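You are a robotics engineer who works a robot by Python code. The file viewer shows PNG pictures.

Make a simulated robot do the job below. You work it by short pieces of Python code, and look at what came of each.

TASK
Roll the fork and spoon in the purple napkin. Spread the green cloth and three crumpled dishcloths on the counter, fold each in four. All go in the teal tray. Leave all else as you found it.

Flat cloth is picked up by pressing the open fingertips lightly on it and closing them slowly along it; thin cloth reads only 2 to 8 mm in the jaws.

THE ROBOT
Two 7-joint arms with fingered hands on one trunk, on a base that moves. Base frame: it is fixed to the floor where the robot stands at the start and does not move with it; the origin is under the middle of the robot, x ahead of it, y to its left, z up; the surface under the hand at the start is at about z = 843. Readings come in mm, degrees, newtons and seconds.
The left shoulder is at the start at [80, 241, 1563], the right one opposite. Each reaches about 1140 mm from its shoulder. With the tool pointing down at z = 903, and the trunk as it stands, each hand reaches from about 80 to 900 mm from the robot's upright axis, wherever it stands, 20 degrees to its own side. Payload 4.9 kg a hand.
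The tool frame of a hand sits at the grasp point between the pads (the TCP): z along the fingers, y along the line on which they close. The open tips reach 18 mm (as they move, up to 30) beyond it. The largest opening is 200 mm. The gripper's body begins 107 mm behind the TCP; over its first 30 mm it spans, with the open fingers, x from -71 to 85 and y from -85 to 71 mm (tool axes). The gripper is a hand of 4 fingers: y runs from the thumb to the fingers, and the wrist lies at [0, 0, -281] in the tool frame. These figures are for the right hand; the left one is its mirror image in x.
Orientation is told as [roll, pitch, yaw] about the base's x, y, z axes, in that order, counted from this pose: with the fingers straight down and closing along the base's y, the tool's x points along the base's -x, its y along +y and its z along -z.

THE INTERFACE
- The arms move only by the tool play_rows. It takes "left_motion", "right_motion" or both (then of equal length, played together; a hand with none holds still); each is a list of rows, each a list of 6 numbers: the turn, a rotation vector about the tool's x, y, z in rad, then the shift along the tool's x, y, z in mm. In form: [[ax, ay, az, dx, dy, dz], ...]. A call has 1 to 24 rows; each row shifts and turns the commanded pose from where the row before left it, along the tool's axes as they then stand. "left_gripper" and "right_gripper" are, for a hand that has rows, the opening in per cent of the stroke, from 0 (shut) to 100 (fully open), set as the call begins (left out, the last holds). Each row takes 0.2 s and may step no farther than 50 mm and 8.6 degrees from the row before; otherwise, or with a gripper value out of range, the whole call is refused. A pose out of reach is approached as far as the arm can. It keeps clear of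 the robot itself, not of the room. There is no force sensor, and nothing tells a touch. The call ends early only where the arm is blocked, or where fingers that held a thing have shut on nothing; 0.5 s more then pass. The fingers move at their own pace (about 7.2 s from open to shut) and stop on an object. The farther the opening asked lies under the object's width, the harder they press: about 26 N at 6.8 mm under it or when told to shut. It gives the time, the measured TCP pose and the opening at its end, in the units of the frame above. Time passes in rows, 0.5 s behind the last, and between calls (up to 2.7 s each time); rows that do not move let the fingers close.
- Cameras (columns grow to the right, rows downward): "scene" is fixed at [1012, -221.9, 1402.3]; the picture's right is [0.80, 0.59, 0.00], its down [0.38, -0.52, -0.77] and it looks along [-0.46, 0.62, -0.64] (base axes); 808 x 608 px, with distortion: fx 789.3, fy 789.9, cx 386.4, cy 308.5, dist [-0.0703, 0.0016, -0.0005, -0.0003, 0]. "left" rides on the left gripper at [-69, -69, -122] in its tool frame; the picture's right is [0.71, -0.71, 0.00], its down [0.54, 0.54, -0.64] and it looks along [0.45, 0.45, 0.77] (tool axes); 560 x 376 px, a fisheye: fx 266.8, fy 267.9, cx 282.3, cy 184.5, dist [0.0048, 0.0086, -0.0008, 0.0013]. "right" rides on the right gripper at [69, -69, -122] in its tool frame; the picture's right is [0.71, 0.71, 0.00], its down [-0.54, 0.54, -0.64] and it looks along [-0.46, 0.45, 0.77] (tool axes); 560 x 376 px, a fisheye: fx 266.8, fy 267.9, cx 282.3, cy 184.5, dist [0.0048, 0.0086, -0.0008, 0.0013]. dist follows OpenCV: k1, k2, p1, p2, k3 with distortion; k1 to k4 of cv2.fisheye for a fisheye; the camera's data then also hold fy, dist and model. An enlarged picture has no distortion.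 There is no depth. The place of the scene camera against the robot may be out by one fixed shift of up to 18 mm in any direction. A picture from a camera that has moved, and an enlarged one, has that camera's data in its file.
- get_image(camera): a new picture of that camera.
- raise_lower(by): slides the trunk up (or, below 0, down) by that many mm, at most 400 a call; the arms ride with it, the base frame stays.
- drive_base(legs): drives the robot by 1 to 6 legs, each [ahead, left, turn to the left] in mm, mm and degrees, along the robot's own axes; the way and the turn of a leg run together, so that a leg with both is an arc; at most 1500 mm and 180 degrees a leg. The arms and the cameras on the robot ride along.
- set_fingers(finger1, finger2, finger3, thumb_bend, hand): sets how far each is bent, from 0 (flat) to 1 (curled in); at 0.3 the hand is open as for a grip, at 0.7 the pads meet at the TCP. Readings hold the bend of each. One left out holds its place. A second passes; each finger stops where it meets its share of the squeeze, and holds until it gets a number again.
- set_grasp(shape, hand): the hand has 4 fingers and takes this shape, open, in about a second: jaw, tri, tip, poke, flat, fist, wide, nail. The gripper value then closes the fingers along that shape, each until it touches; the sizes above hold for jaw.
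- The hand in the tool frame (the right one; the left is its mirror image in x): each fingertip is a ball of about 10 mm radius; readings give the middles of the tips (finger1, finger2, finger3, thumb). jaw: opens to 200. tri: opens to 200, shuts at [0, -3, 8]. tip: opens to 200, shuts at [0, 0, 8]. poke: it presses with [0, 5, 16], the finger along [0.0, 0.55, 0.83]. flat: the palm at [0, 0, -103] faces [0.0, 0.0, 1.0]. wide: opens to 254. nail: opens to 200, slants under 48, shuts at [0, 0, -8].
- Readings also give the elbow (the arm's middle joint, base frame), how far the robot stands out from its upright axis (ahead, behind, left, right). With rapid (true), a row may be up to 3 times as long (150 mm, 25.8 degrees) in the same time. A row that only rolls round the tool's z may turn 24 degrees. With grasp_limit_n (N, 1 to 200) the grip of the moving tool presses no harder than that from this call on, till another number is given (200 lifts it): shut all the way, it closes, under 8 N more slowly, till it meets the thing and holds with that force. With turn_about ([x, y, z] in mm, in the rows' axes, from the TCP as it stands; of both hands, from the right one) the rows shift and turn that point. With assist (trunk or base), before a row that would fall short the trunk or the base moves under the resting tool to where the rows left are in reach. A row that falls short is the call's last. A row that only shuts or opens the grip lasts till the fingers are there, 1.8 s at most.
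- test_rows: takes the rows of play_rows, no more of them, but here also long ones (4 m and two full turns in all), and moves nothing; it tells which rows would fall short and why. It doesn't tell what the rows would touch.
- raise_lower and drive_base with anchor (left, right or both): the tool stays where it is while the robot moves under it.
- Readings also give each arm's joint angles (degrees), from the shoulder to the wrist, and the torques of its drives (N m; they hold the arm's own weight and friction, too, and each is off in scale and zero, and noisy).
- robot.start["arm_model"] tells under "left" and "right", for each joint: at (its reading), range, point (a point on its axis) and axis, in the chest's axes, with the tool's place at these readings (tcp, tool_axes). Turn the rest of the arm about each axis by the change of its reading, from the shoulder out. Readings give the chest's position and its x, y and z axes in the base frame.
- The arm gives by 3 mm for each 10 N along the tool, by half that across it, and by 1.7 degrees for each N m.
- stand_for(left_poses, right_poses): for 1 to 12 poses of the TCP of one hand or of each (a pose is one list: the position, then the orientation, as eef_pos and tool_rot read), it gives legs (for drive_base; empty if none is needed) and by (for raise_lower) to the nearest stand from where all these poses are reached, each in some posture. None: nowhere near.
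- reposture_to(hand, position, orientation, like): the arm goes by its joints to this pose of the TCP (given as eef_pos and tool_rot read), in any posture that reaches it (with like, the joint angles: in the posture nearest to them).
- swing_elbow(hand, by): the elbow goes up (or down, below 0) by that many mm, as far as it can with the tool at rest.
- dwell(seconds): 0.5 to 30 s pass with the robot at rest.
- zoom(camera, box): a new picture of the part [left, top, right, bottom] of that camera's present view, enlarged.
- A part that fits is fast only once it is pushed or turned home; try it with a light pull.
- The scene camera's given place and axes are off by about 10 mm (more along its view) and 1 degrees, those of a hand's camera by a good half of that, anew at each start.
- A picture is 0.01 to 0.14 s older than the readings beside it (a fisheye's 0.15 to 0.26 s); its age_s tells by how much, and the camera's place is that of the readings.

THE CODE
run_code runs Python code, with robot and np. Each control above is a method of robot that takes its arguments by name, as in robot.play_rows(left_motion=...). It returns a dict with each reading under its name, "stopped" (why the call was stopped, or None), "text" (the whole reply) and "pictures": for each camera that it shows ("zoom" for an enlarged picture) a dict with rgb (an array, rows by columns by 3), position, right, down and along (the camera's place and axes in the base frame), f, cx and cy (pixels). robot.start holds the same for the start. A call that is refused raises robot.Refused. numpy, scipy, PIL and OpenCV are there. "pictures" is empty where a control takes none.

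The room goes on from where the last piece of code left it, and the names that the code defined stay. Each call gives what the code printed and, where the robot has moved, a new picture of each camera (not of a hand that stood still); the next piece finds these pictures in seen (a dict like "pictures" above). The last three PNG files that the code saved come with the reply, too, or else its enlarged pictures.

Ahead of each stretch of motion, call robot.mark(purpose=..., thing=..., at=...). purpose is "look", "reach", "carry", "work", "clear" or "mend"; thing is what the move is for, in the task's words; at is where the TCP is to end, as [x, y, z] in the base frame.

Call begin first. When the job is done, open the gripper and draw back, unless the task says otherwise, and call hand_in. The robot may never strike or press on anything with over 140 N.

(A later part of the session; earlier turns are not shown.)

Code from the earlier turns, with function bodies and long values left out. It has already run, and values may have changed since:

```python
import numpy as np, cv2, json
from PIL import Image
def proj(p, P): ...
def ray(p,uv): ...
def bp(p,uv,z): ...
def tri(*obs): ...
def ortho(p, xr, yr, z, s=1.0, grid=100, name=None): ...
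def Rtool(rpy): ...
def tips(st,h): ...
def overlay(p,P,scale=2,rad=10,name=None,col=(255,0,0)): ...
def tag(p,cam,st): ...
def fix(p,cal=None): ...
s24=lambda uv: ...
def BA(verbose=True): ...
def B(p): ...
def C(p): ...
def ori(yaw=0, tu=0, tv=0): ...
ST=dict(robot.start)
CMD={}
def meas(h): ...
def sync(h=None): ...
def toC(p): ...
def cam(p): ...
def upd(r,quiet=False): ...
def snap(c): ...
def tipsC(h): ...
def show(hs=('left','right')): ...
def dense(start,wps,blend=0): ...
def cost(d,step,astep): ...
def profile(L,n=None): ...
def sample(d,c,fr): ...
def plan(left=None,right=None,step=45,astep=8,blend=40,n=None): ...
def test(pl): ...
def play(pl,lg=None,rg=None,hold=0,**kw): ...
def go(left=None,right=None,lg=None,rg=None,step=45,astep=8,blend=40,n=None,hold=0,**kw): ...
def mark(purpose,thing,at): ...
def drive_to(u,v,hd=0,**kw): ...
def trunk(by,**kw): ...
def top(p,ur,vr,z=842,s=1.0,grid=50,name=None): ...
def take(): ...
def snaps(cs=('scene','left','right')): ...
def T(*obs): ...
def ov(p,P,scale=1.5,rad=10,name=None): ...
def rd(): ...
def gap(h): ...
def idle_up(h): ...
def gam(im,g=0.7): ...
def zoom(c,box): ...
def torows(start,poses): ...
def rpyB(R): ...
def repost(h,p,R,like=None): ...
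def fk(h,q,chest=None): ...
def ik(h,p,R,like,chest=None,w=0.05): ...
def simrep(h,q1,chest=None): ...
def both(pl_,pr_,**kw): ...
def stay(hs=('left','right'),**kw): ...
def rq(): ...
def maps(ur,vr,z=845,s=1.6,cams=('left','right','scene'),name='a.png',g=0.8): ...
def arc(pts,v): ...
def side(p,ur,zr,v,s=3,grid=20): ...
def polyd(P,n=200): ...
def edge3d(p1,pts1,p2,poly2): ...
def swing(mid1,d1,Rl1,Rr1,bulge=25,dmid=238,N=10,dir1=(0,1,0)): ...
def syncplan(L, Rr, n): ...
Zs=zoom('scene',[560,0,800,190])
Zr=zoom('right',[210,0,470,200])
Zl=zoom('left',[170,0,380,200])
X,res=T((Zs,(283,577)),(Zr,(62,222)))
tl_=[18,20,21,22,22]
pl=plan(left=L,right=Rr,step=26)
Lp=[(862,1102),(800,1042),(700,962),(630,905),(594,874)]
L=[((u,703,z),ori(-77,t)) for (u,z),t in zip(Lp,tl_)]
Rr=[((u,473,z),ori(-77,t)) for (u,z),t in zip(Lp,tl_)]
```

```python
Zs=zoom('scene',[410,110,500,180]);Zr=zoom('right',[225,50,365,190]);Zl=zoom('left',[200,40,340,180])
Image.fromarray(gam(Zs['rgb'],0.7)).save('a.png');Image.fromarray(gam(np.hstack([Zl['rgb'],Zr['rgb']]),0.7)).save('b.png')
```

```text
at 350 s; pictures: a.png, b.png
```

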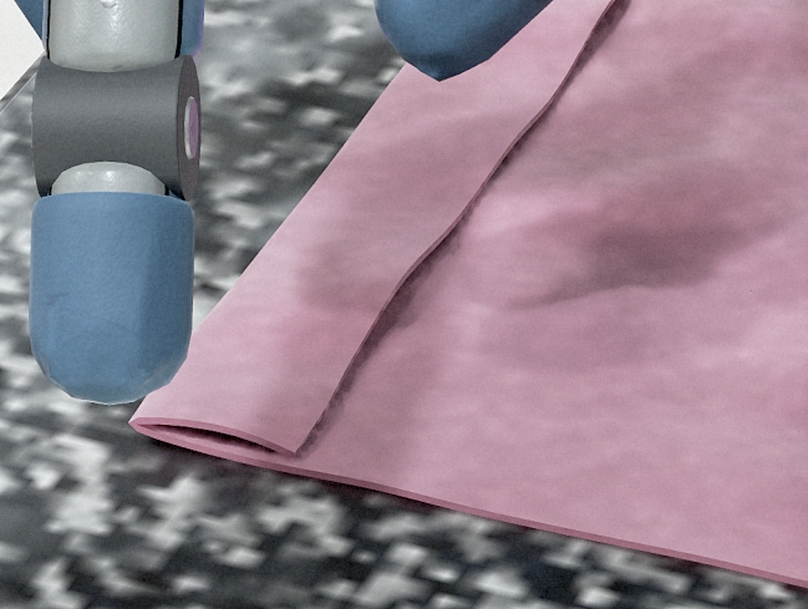

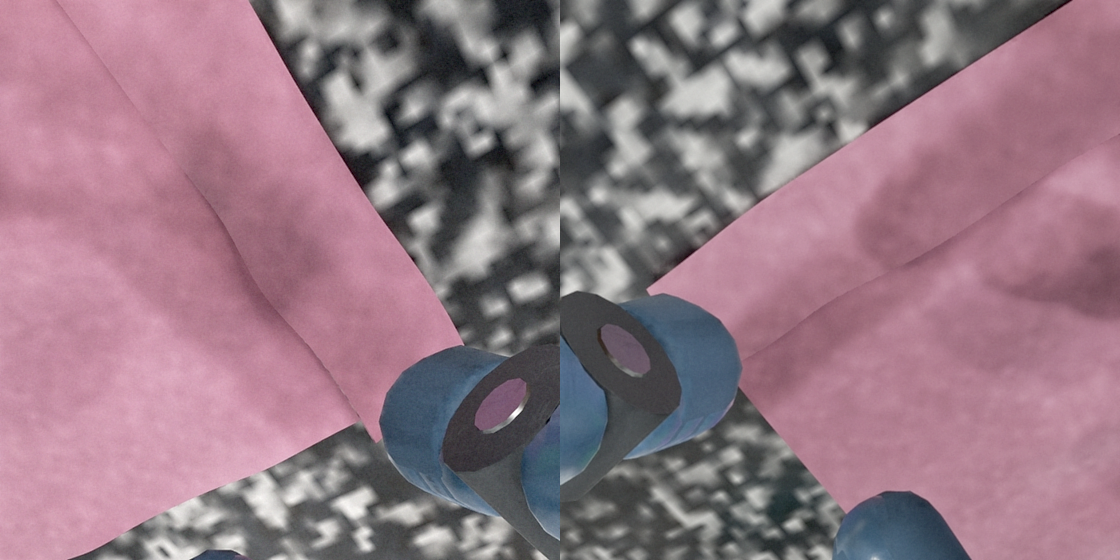

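```python
ZO={'left':np.array([-1.7,0.3,1.0]),'right':np.array([-0.8,-1.7,-0.7])}
def axy(yaw): a=np.radians(yaw+90);return np.array([np.cos(a),np.sin(a),0])
e=axy(-77)
def Pq(h,x): return np.array(x,float)+ZO[h]
hl=np.array([655,710,859.3]);hr=np.array([655,486,859.3])   # holding tips
mark('work','pink dishcloth, smooth the hem',hl-25*e)
r=go(left=[(Pq('left',hl-25*e+[0,0,25]),ori(-77,0)),(Pq('left',hl-25*e),ori(-77,-1.5))],right=[(Pq('right',hr-25*e+[0,0,25]),ori(-77,0)),(Pq('right',hr-25*e),ori(-77,-1.5))],step=20,blend=20);show()
print(tipsC('left')[[1,3]],tipsC('right')[[1,3]])
n=11
pl={h:[(Pq(h,x-(25+30*(i+1)/n)*e-[0,0,0.8*(i+1)/n]),ori(-77,-1.5+1.7*(i+1)/n)) for i in range(n)] for h,x in(('left',hl),('right',hr))}
r=play(pl,lg=45,rg=45);show();print(tipsC('left')[[1,3]],tipsC('right')[[1,3]])
Zs=zoom('scene',[400,60,560,200]);Image.fromarray(gam(Zs['rgb'],0.7)).save('b.png')
P=maps((520,900),(400,780),z=843,s=1.3)
```

```text
left tcp [630.5 704.6 860. ] err [ 1.5 -0.  -0.3] 0.3 w 30.8 tip q [6.7, -9.3, -14.1, 91.0, -2.1, -83.1, 20.5] elbow [ 235.  760. 1240.]
right tcp [631.8 480.4 859.3] err [1.9 1.8 0.7] 0.2 w 31.2 tip q [54.4, 25.8, -113.8, 85.7, 25.4, -76.5, 42.2] elbow [ 400.  167. 1278.]
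t 351.0 base [186. 534.] -0.5 chest z 1687.9
[[654.40486859 711.30518628 851.58404711]
 [605.96076711 699.79458949 852.52489424]] [[655.35059022 485.92766594 850.84878426]
 [607.20167192 474.98816823 852.47022078]]
left tcp [602.6 698.  859.5] err [2.9 0.1 0. ] 0.4 w 90.8 tip q [6.3, -13.8, -14.0, 94.8, -3.4, -80.7, 20.9] elbow [ 200.  757. 1244.]
right tcp [603.  473.5 859.3] err [2.4 1.6 1.5] 0.4 w 90.0 tip q [60.7, 27.6, -123.4, 90.3, 23.2, -75.0, 46.7] elbow [ 386.  145. 1281.]
t 353.7 base [186. 534.] -0.5 chest z 1687.7
[[656.59447651 710.18350984 852.07988867]
 [548.88866158 685.51369238 851.02275266]] [[656.70498634 485.62923804 851.17995022]
 [551.04209267 461.43036145 850.53398333]]
at 354 s; pictures: scene, right, left, b.png, a.png
```

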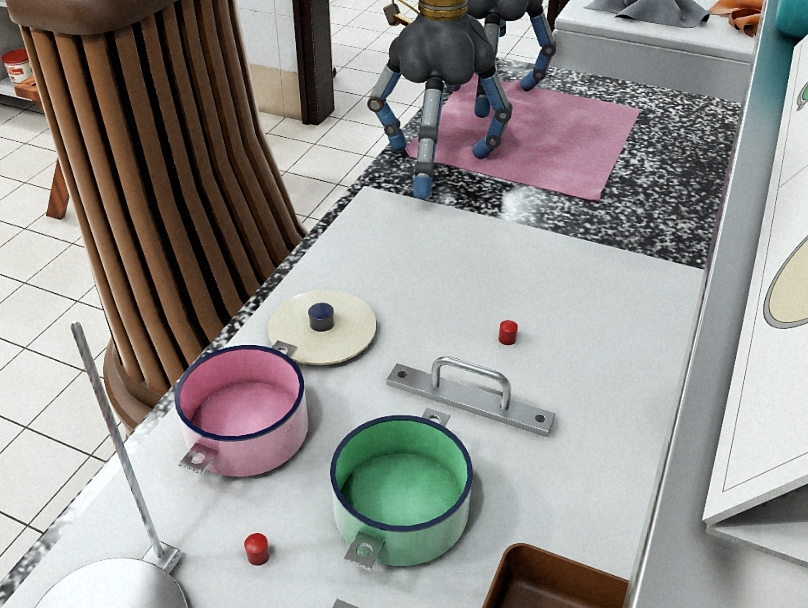

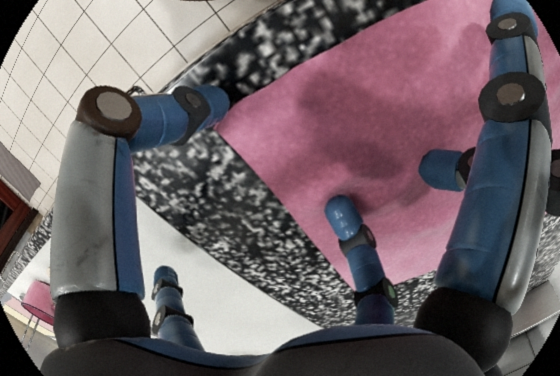

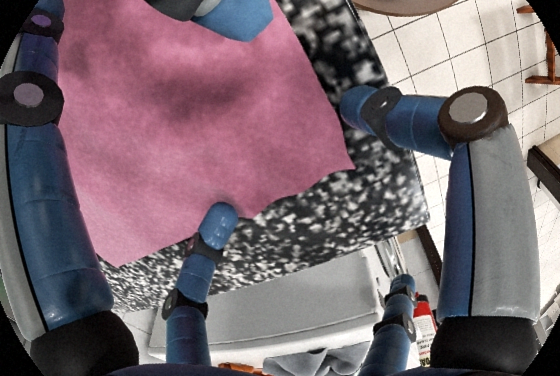

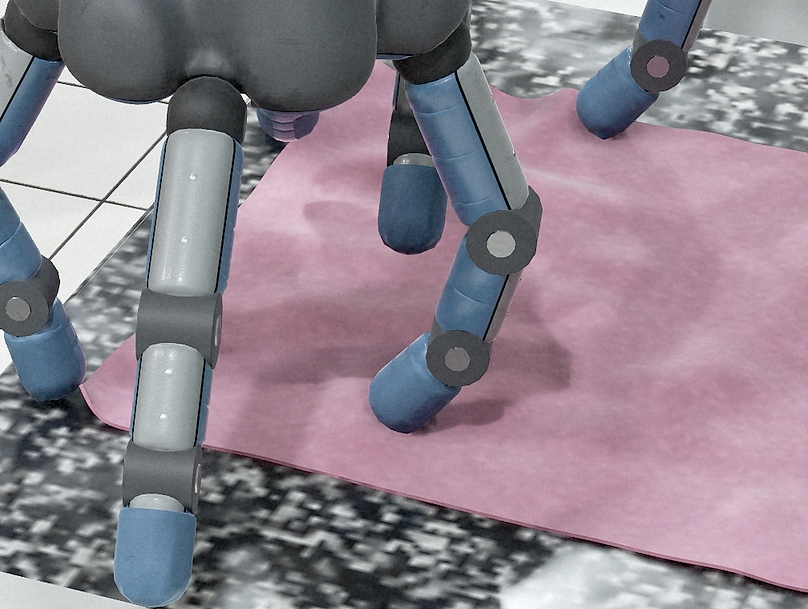

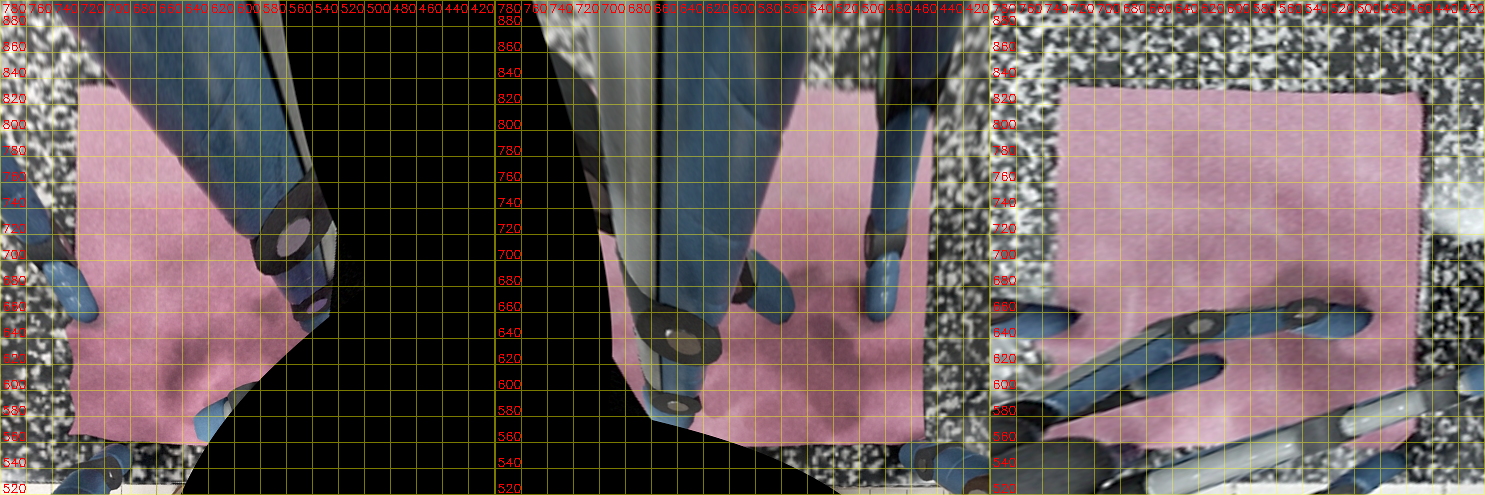

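```python
mark('reach','pink dishcloth, near corners',(588,703,858))
r=go(left=[(Pq('left',(600,699,885)),ori(-77,2)),(Pq('left',(590,703,900)),ori(-77,3))],right=[(Pq('right',(600,472,885)),ori(-77,2)),(Pq('right',(584,473,900)),ori(-77,3))],n=4,blend=15)
r=stay(lg=15,rg=15,n=2)
show()
P=maps((520,900),(400,780),z=843,s=1.3)
```

```text
left tcp [589.9 703.5 899. ] err [ 1.6  0.2 -2. ] 0.3 w 29.5 tip q [6.0, -18.1, -13.0, 103.7, -4.6, -82.8, 19.7] elbow [ 167.  754. 1250.]
right tcp [584.5 472.7 899.7] err [1.3 1.4 0.4] 0.2 w 30.5 tip q [64.6, 30.9, -129.6, 99.9, 20.9, -78.5, 52.4] elbow [ 382.  118. 1291.]
t 357.6 base [186. 534.] -0.5 chest z 1687.7
at 358 s; pictures: scene, right, left, a.png
```

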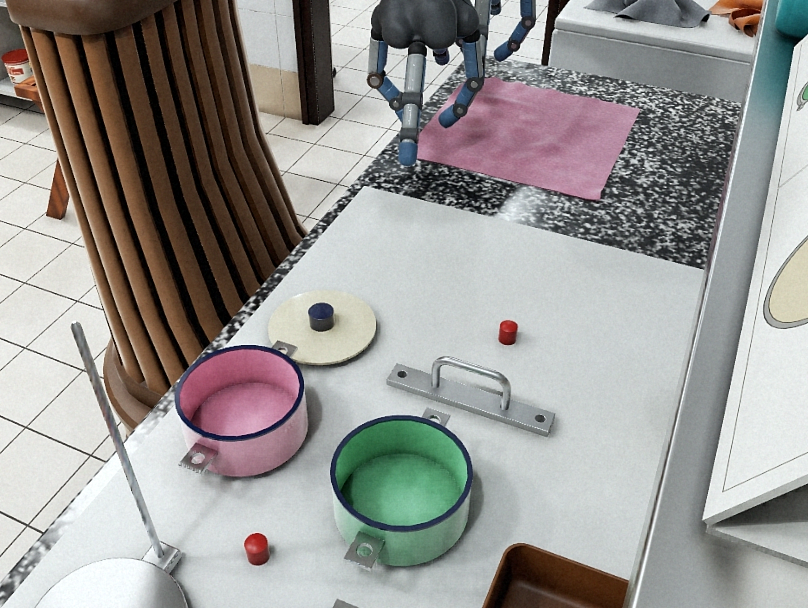

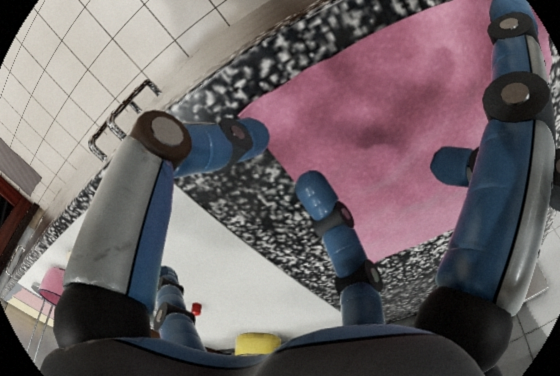

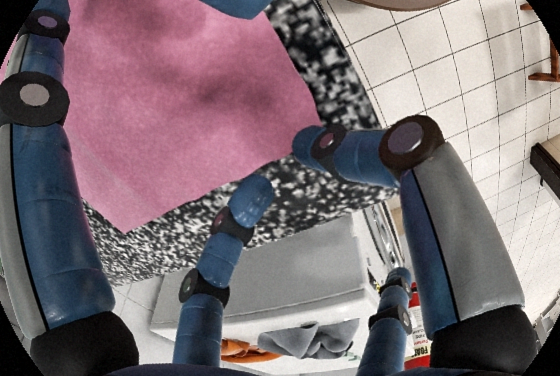

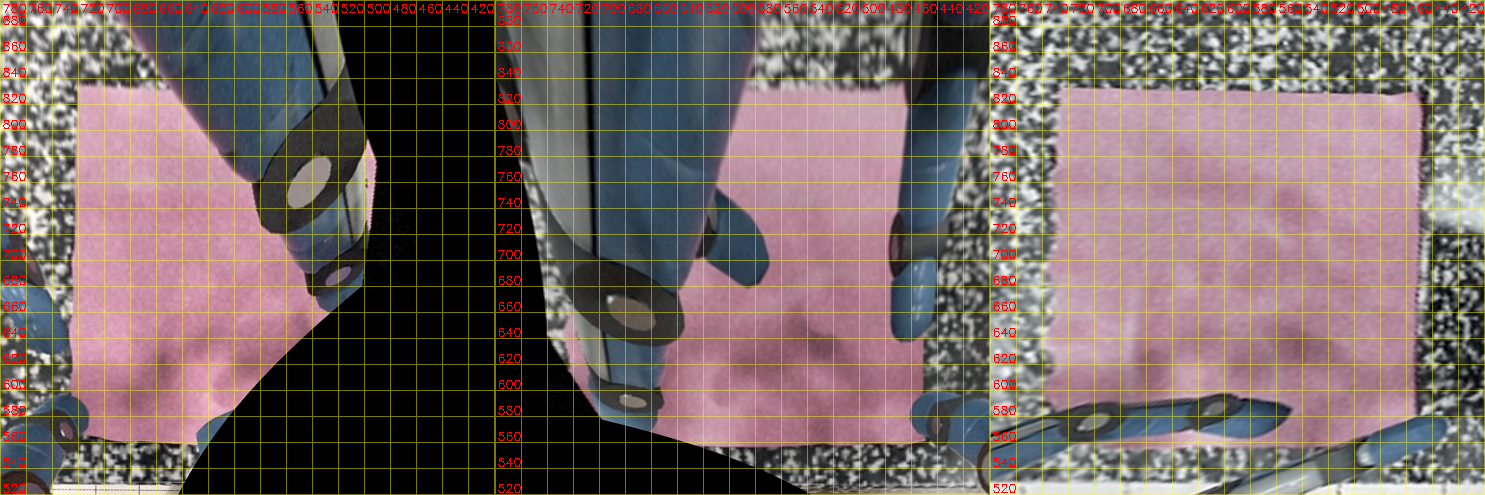

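```python
r=go(left=[(Pq('left',(588,703,857.5)),ori(-77,0.5))],right=[(Pq('right',(585,473,857.5)),ori(-77,0.5))],step=18)
print(tipsC('left')[[1,3]],tipsC('right')[[1,3]])
r=stay(lg=0,rg=0);print(gap('left'),gap('right'))
mark('work','pink dishcloth, first fold',(802,698,872))
r=go(left=[(Pq('left',(605,703,890)),ori(-77,3)),(Pq('left',(670,701,922)),ori(-77,5))],right=[(Pq('right',(602,472,890)),ori(-77,3)),(Pq('right',(666,470,922)),ori(-77,5))],step=22,blend=25);show();print(gap('left'),gap('right'))
P=maps((520,900),(400,780),z=843,s=1.3)
```

```text
[[612.59224366 707.88717743 851.95981268]
 [566.15127464 697.86739069 852.26026284]] [[608.43945231 479.64884149 851.11430299]
 [561.30787605 468.15344861 851.99206238]]
18.3 15.6
STOPPED stopped in row 6 (right hand): the held thing left the tool; the commanded pose is now the measured one

left tcp [669.2 701.1 920.9] err [0. 0. 0.] 0.0 w 0.0 tip q [5.9, -9.5, -14.0, 99.7, -3.0, -85.5, 20.9] elbow [ 233.  761. 1240.]
right tcp [666.  470.1 921.6] err [0. 0. 0.] 0.0 w 0.0 tip q [57.3, 30.1, -115.7, 95.9, 23.0, -79.9, 45.5] elbow [ 408.  136. 1292.]
t 362.3 base [186. 534.] -0.5 chest z 1687.7
18.3 14.9
at 363 s; pictures: scene, right, left, a.png
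```

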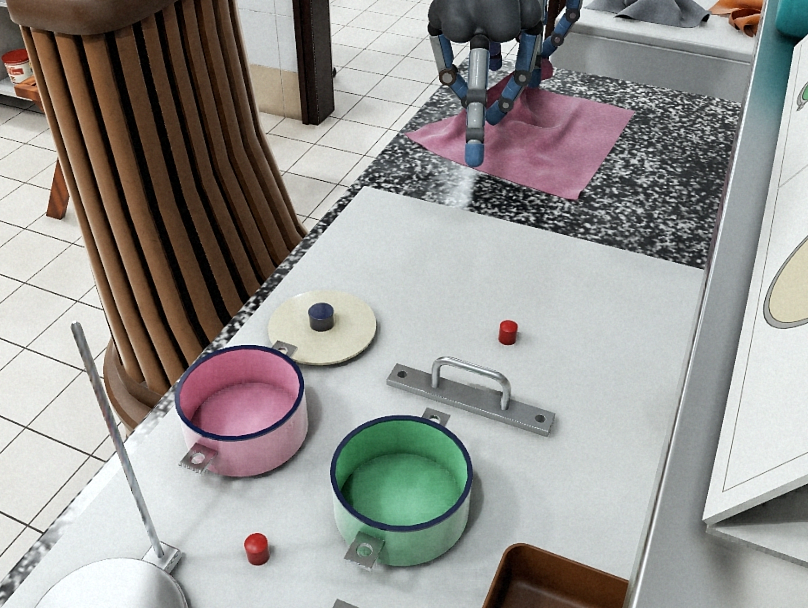

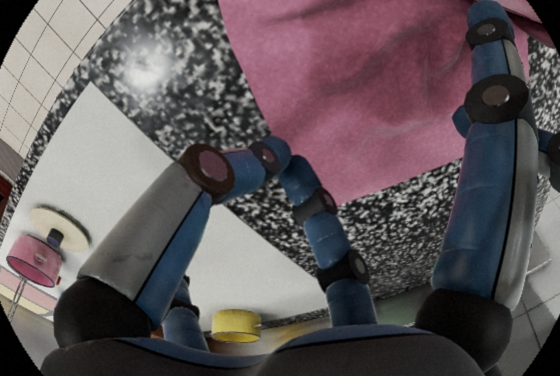

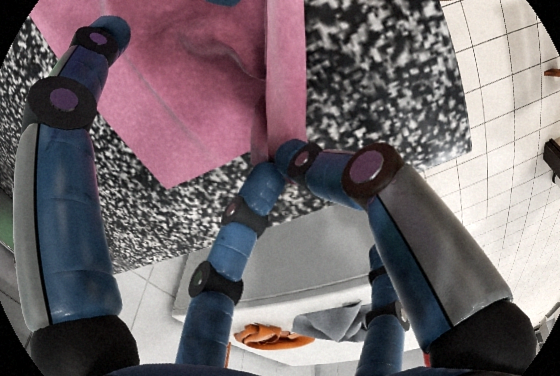

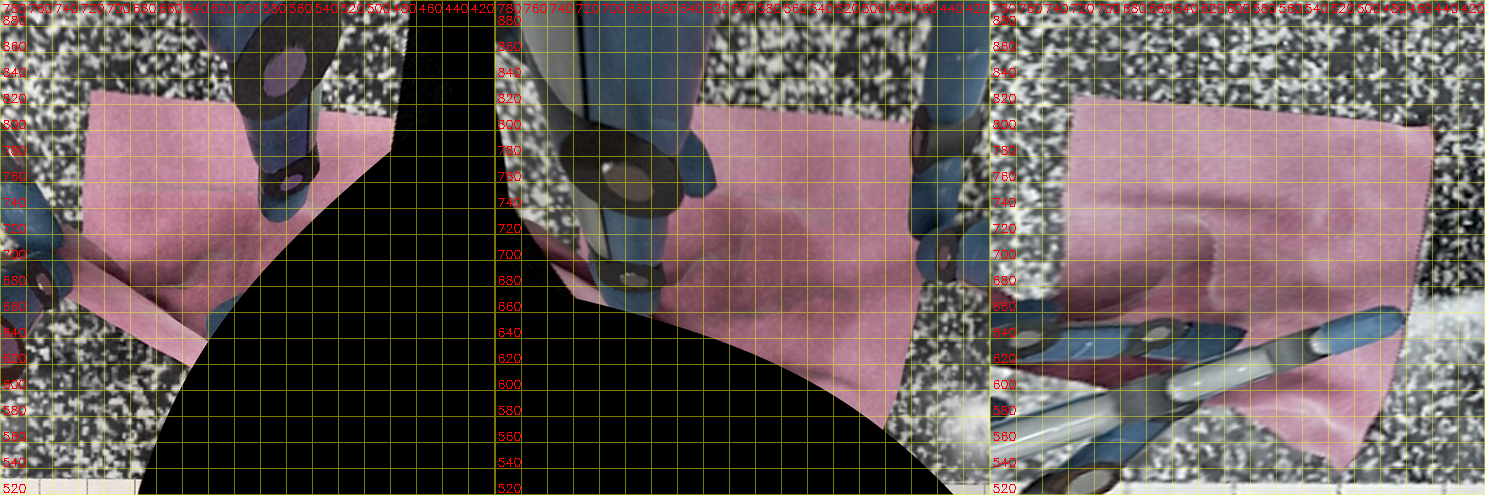

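```python
mark('mend','pink dishcloth, near right corner',(575,490,905))
r=go(left=[(Pq('left',(610,706,895)),ori(-77,3)),(Pq('left',(580,712,872)),ori(-77,2))],right=[(Pq('right',(610,476,920)),ori(-77,3)),(Pq('right',(585,484,915)),ori(-77,3))],rg=16,step=22,blend=25);show();print(gap('left'),gap('right'))
P=maps((500,860),(400,760),z=843,s=1.4)
```

```text
left tcp [577.9 712.4 873.1] err [-0.4  0.1  0.1] 0.2 w 0.0 tip q [6.1, -18.4, -11.5, 100.4, -3.6, -80.2, 18.4] elbow [ 164.  755. 1251.]
right tcp [583.9 482.5 914.6] err [-0.3  0.2  0.3] 0.2 w 32.0 tip q [63.7, 30.7, -128.7, 101.7, 20.7, -80.7, 53.0] elbow [ 384.  122. 1290.]
t 364.5 base [186. 534.] -0.5 chest z 1687.7
18.3 51.4
at 364 s; pictures: scene, right, left, a.png
```

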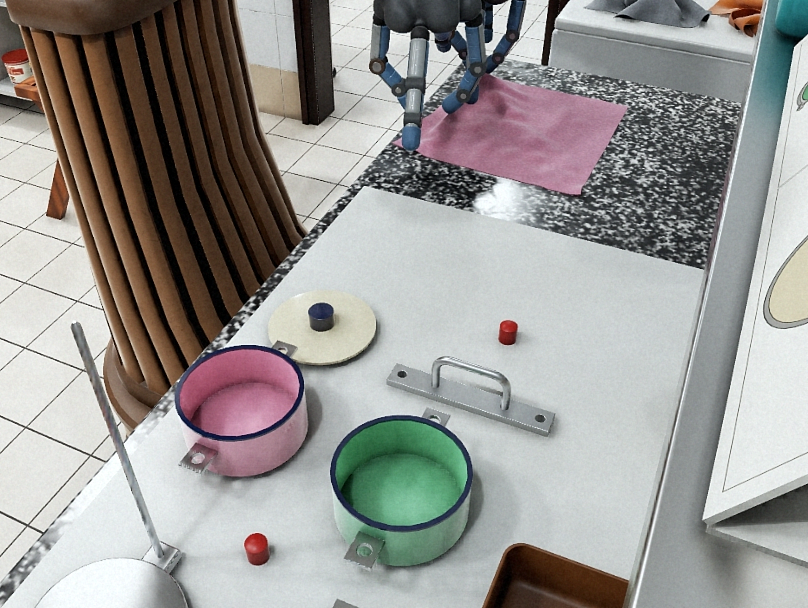

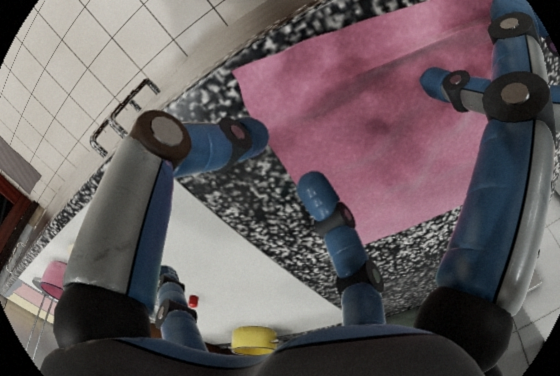

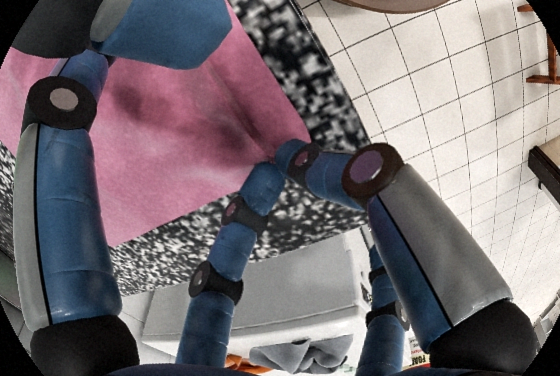

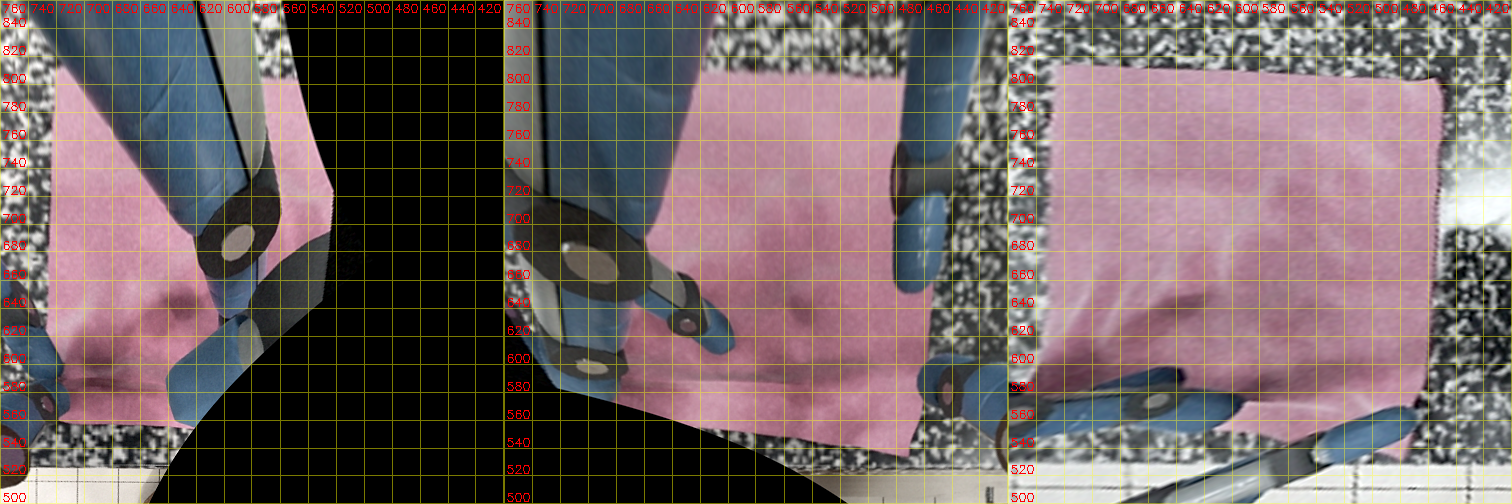

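```python
r=go(right=[(Pq('right',(568,487,885)),ori(-80,2)),(Pq('right',(566,487,855.8)),ori(-80,1.5))],step=18,blend=15)
print(tipsC('right')[[1,3]])
r=stay(['right'],rg=0);print(gap('left'),gap('right'),ST['right_fingertips'])
Zr=zoom('right',[200,70,360,230]);Image.fromarray(gam(Zr['rgb'],0.7)).save('b.png')
```

```text
[[589.10382933 490.07550667 850.86197574]
 [542.81854408 482.22895756 852.29516696]]
18.3 18.8 [[132.3, 0.4, -2.1], [0.8, 11.0, 8.0], [-132.5, 0.0, -2.5], [0.3, -7.8, 8.1]]
at 368 s; pictures: scene, right, b.png
```

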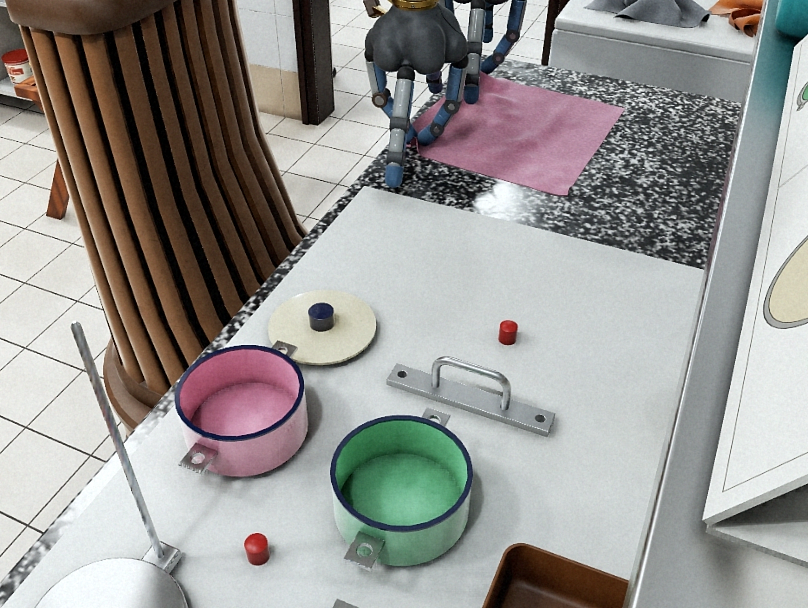

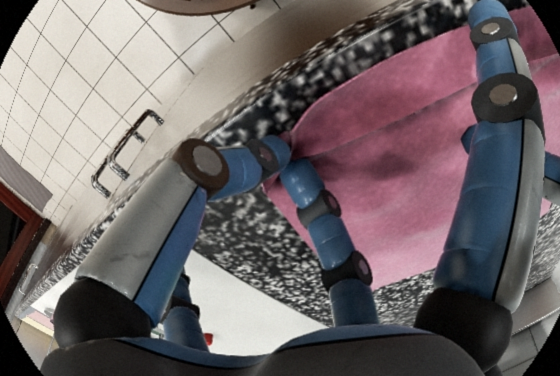

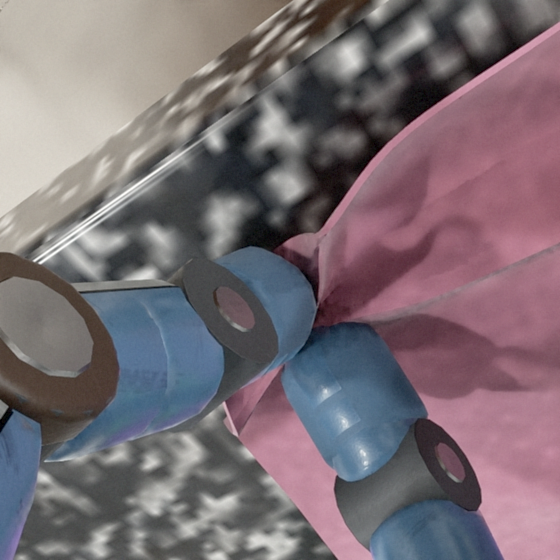

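```python
mark('work','pink dishcloth, first fold',(780,698,872))
r=go(left=[(Pq('left',(595,710,892)),ori(-77,3)),(Pq('left',(665,705,922)),ori(-77,5))],right=[(Pq('right',(582,484,890)),ori(-78,3)),(Pq('right',(648,478,922)),ori(-78,5))],step=20,blend=25);show();print(gap('left'),gap('right'))
P=maps((500,860),(400,760),z=843,s=1.4)
```

```text
left tcp [663.  705.3 923.5] err [-0.3  0.   0.5] 0.2 w 0.0 tip q [5.8, -10.5, -13.2, 101.0, -2.8, -85.6, 20.2] elbow [ 226.  760. 1240.]
right tcp [647.1 476.6 922.2] err [-0.1  0.3  0.9] 0.3 w 0.0 tip q [59.4, 29.4, -118.9, 97.8, 21.1, -80.7, 48.0] elbow [ 399.  136. 1288.]
t 370.0 base [186. 534.] -0.5 chest z 1687.3
18.3 18.8
at 370 s; pictures: scene, right, left, a.png
```

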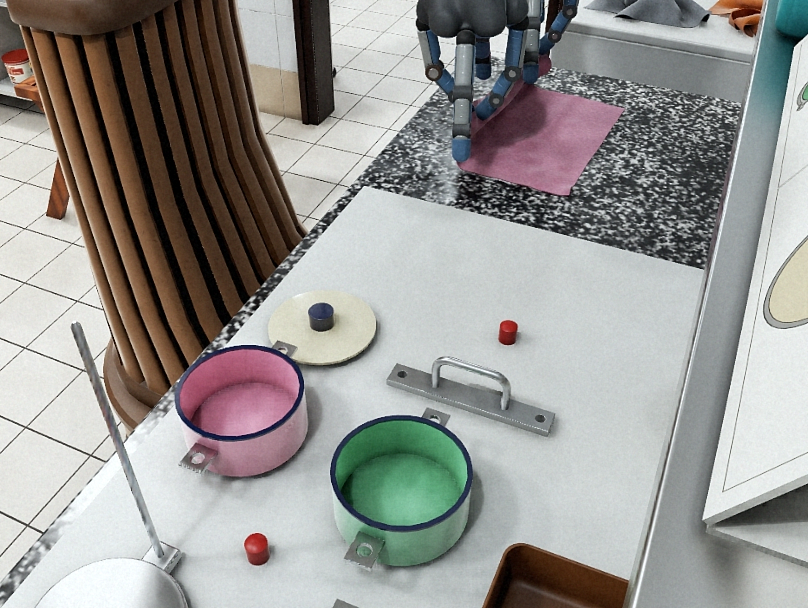

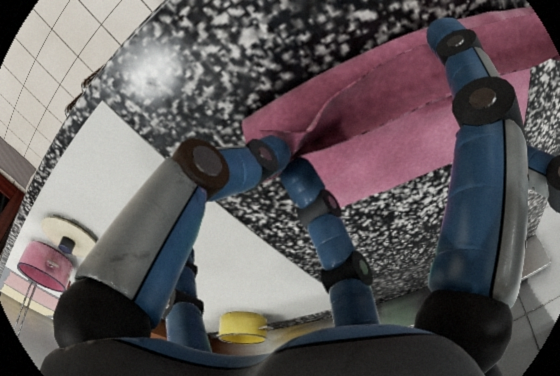

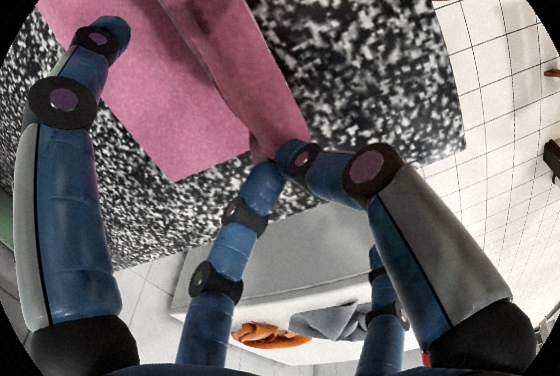

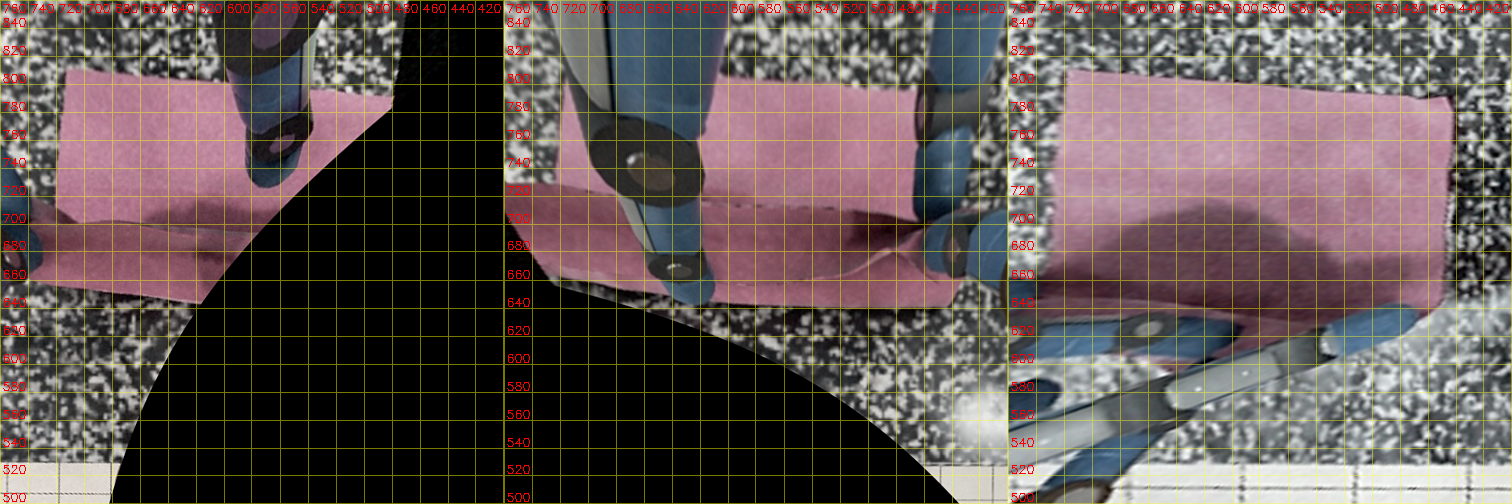

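```python
r=go(left=[(Pq('left',(735,697,912)),ori(-79,4)),(Pq('left',(778,693,872)),ori(-80,2))],right=[(Pq('right',(716,469,912)),ori(-79,4)),(Pq('right',(759,465,872)),ori(-80,2))],step=20,blend=30);print(gap('left'),gap('right'))
r=go(left=[(Pq('left',(783,692,872)),None)],right=[(Pq('right',(764,464,872)),None)],lg=15,rg=15,n=3)
r=go(left=[(Pq('left',(778,692,895)),None),(Pq('left',(745,690,905)),None)],right=[(Pq('right',(759,464,895)),None),(Pq('right',(726,464,905)),None)],step=18,blend=15);show()
P=maps((600,860),(400,760),z=845,s=1.4)
Zs=zoom('scene',[460,70,640,210]);Image.fromarray(gam(Zs['rgb'],0.7)).save('b.png')
```

```text
18.7 18.8
left tcp [742.8 690.5 906.4] err [-0.5  0.2  0.4] 0.2 w 29.0 tip q [4.1, 2.3, -14.6, 86.1, 0.3, -86.1, 20.7] elbow [ 325.  767. 1242.]
right tcp [725.3 462.5 904.7] err [0.1 0.2 0.4] 0.1 w 30.0 tip q [46.5, 28.2, -99.7, 84.6, 26.6, -79.2, 39.8] elbow [ 435.  171. 1290.]
t 374.7 base [186. 534.] -0.5 chest z 1687.5
at 375 s; pictures: scene, right, left, a.png, b.png
```

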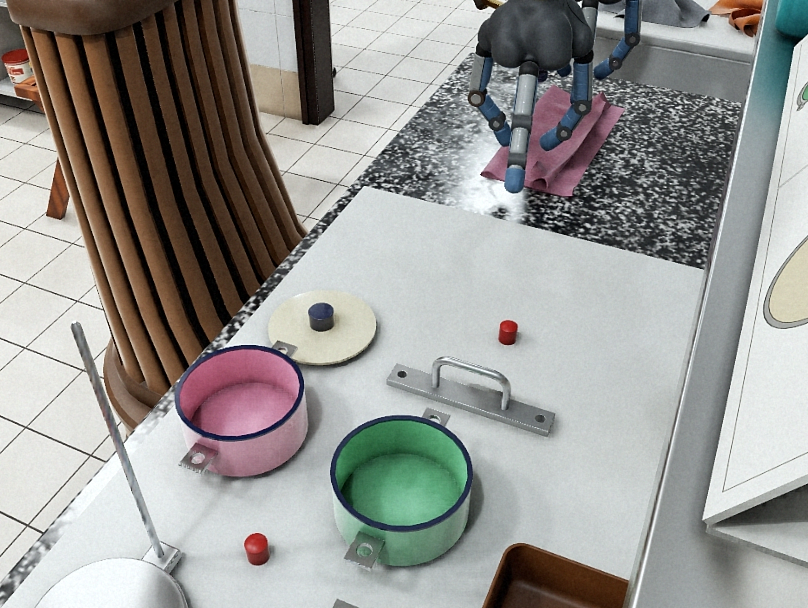

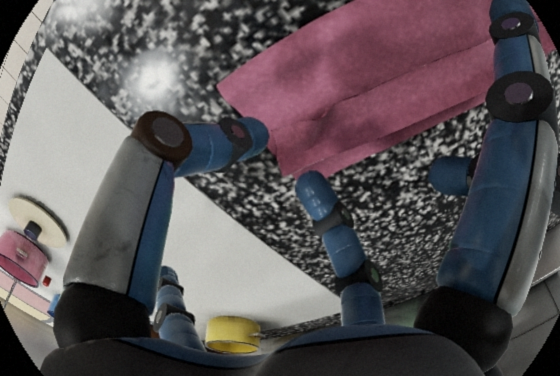

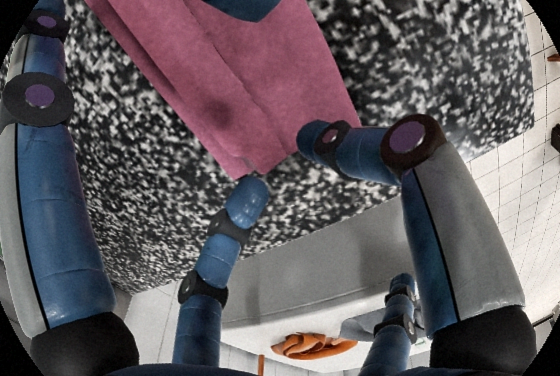

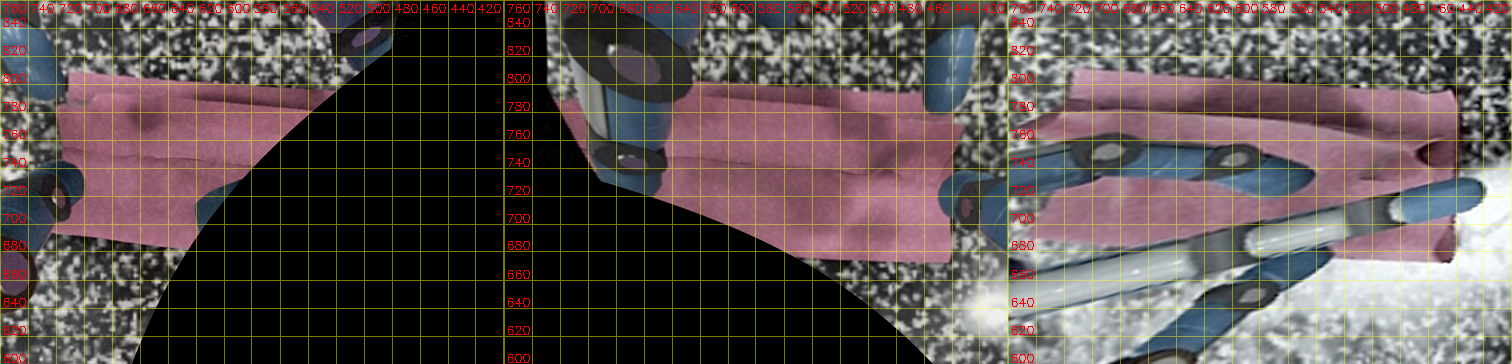

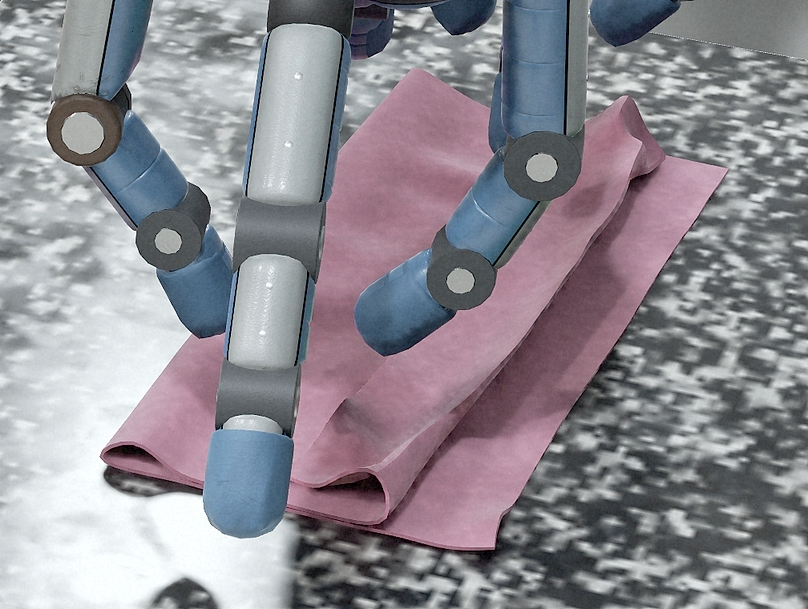

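```python
TB={'left':0.3,'right':1.3}
def spread(spec,grip=True):
    # spec[h]=(holder 'f2'|'th', xyz of holder (z = TCP height), yaw, spacing0, spacing1, tilt0, tilt1); returns start pose and rows
    st={};rows={};n=int(max(np.ceil(abs(s[4]-s[3])/27.8/0.2) for s in spec.values()))
    for h,(who,x,yaw,s0,s1,t0,t1) in spec.items():
        e=axy(yaw)*(-1 if who=='f2' else 1);x=np.array(x,float)
        def pose(f):
            R=ori(yaw,t0+(t1-t0)*f+TB[h]) if abs(yaw+90)<45 else ori(yaw,0,t0+(t1-t0)*f)
            return (Pq(h,x+e*(s0+(s1-s0)*f)/2),R)
        st[h]=pose(0);rows[h]=[pose(min(1,(i+1)*0.2*27.8/abs(s1-s0))) for i in range(n)]
    return st,rows
up=lambda P,dz:(P[0]+np.array([0,0,dz]),P[1])
spec={'left':('f2',(798,690,859),-80,68,92,-1.7,-1.2),'right':('f2',(778,471,859),-84,62,81,-1.8,-1.4)}
st,rows=spread(spec)
mark('work','pink dishcloth, even up the fold',st['left'][0])
r=go(left=[up(st['left'],28),st['left']],right=[up(st['right'],28),st['right']],lg=24,rg=21,step=18,blend=15)
print(tipsC('left')[[1,3]],tipsC('right')[[1,3]])
r=play(rows,lg=36,rg=30.5);print(tipsC('left')[[1,3]],tipsC('right')[[1,3]])
P=maps((600,860),(400,760),z=845,s=1.4)
Zs=zoom('scene',[460,70,640,210]);Image.fromarray(gam(Zs['rgb'],0.7)).save('b.png')
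```

```text
[[795.22513808 690.3439485  852.01031347]
 [729.19749565 678.29566021 851.91448313]] [[776.91246984 469.42856396 851.7291629 ]
 [716.63433208 463.19942438 852.16953554]]
[[789.96608845 689.0475511  853.06256864]
 [710.4185906  674.20850936 853.15436822]] [[773.60719739 469.50218697 852.61233527]
 [699.74137741 461.46645686 852.69997469]]
at 378 s; pictures: scene, right, left, a.png, b.png
```

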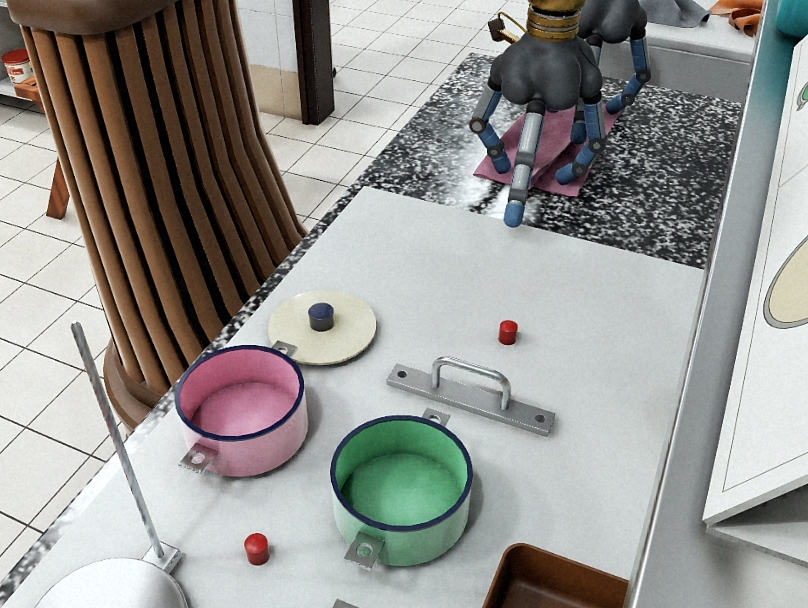

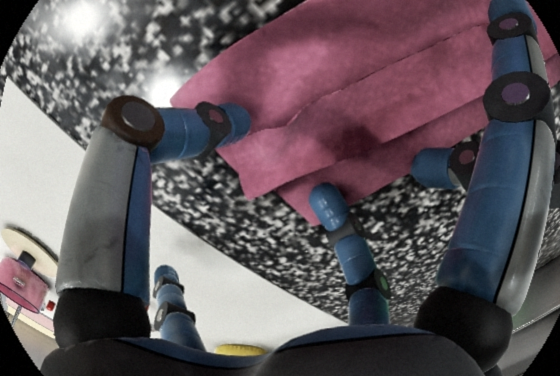

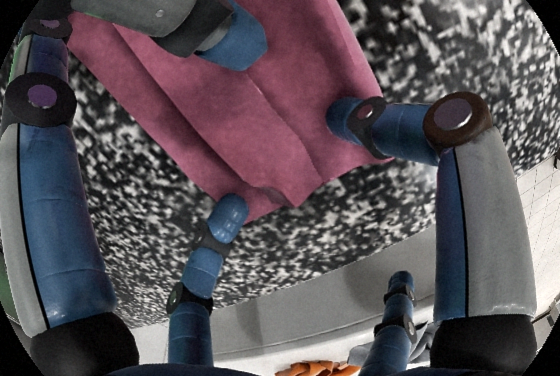

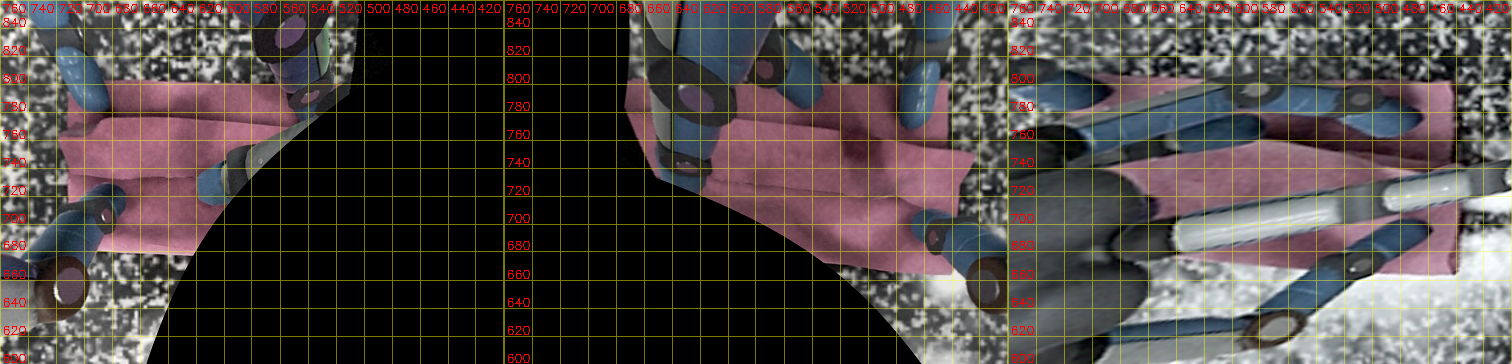

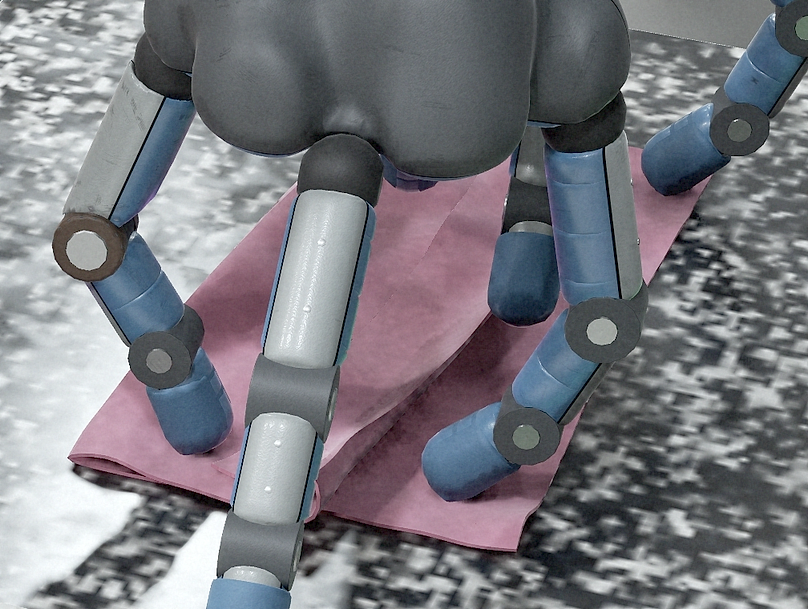

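```python
spec={'left':('th',(700,682,861),-80,42,120,-2.5,0),'right':('th',(680,467,861),-84,41,114,-2.5,0)}
st,rows=spread(spec)
mark('work','pink dishcloth, smooth the hem',st['left'][0])
r=go(left=[up(CMD['left'],28)],right=[up(CMD['right'],28)],n=2)
r=go(left=[up(st['left'],28)],right=[up(st['right'],28)],lg=11,rg=10.5,n=6)
r=go(left=[st['left']],right=[st['right']],n=3)
print(tipsC('left')[[1,3]],tipsC('right')[[1,3]])
r=play(rows,lg=50,rg=47);print(tipsC('left')[[1,3]],tipsC('right')[[1,3]])
P=maps((600,860),(400,760),z=845,s=1.4)
Zs=zoom('scene',[460,70,640,210]);Image.fromarray(gam(Zs['rgb'],0.7)).save('b.png')
```

```text
[[737.31891172 689.18708085 853.94202424]
 [697.15427816 682.60809081 854.80753018]] [[718.54122096 469.26206163 852.7376083 ]
 [680.12558067 465.59543961 853.67806769]]
[[816.31783061 703.72520792 854.10508095]
 [698.70294264 682.5803592  853.89651421]] [[794.70621121 476.89390592 853.23144231]
 [679.96878239 465.53214743 851.81268531]]
at 385 s; pictures: scene, right, left, a.png, b.png
```

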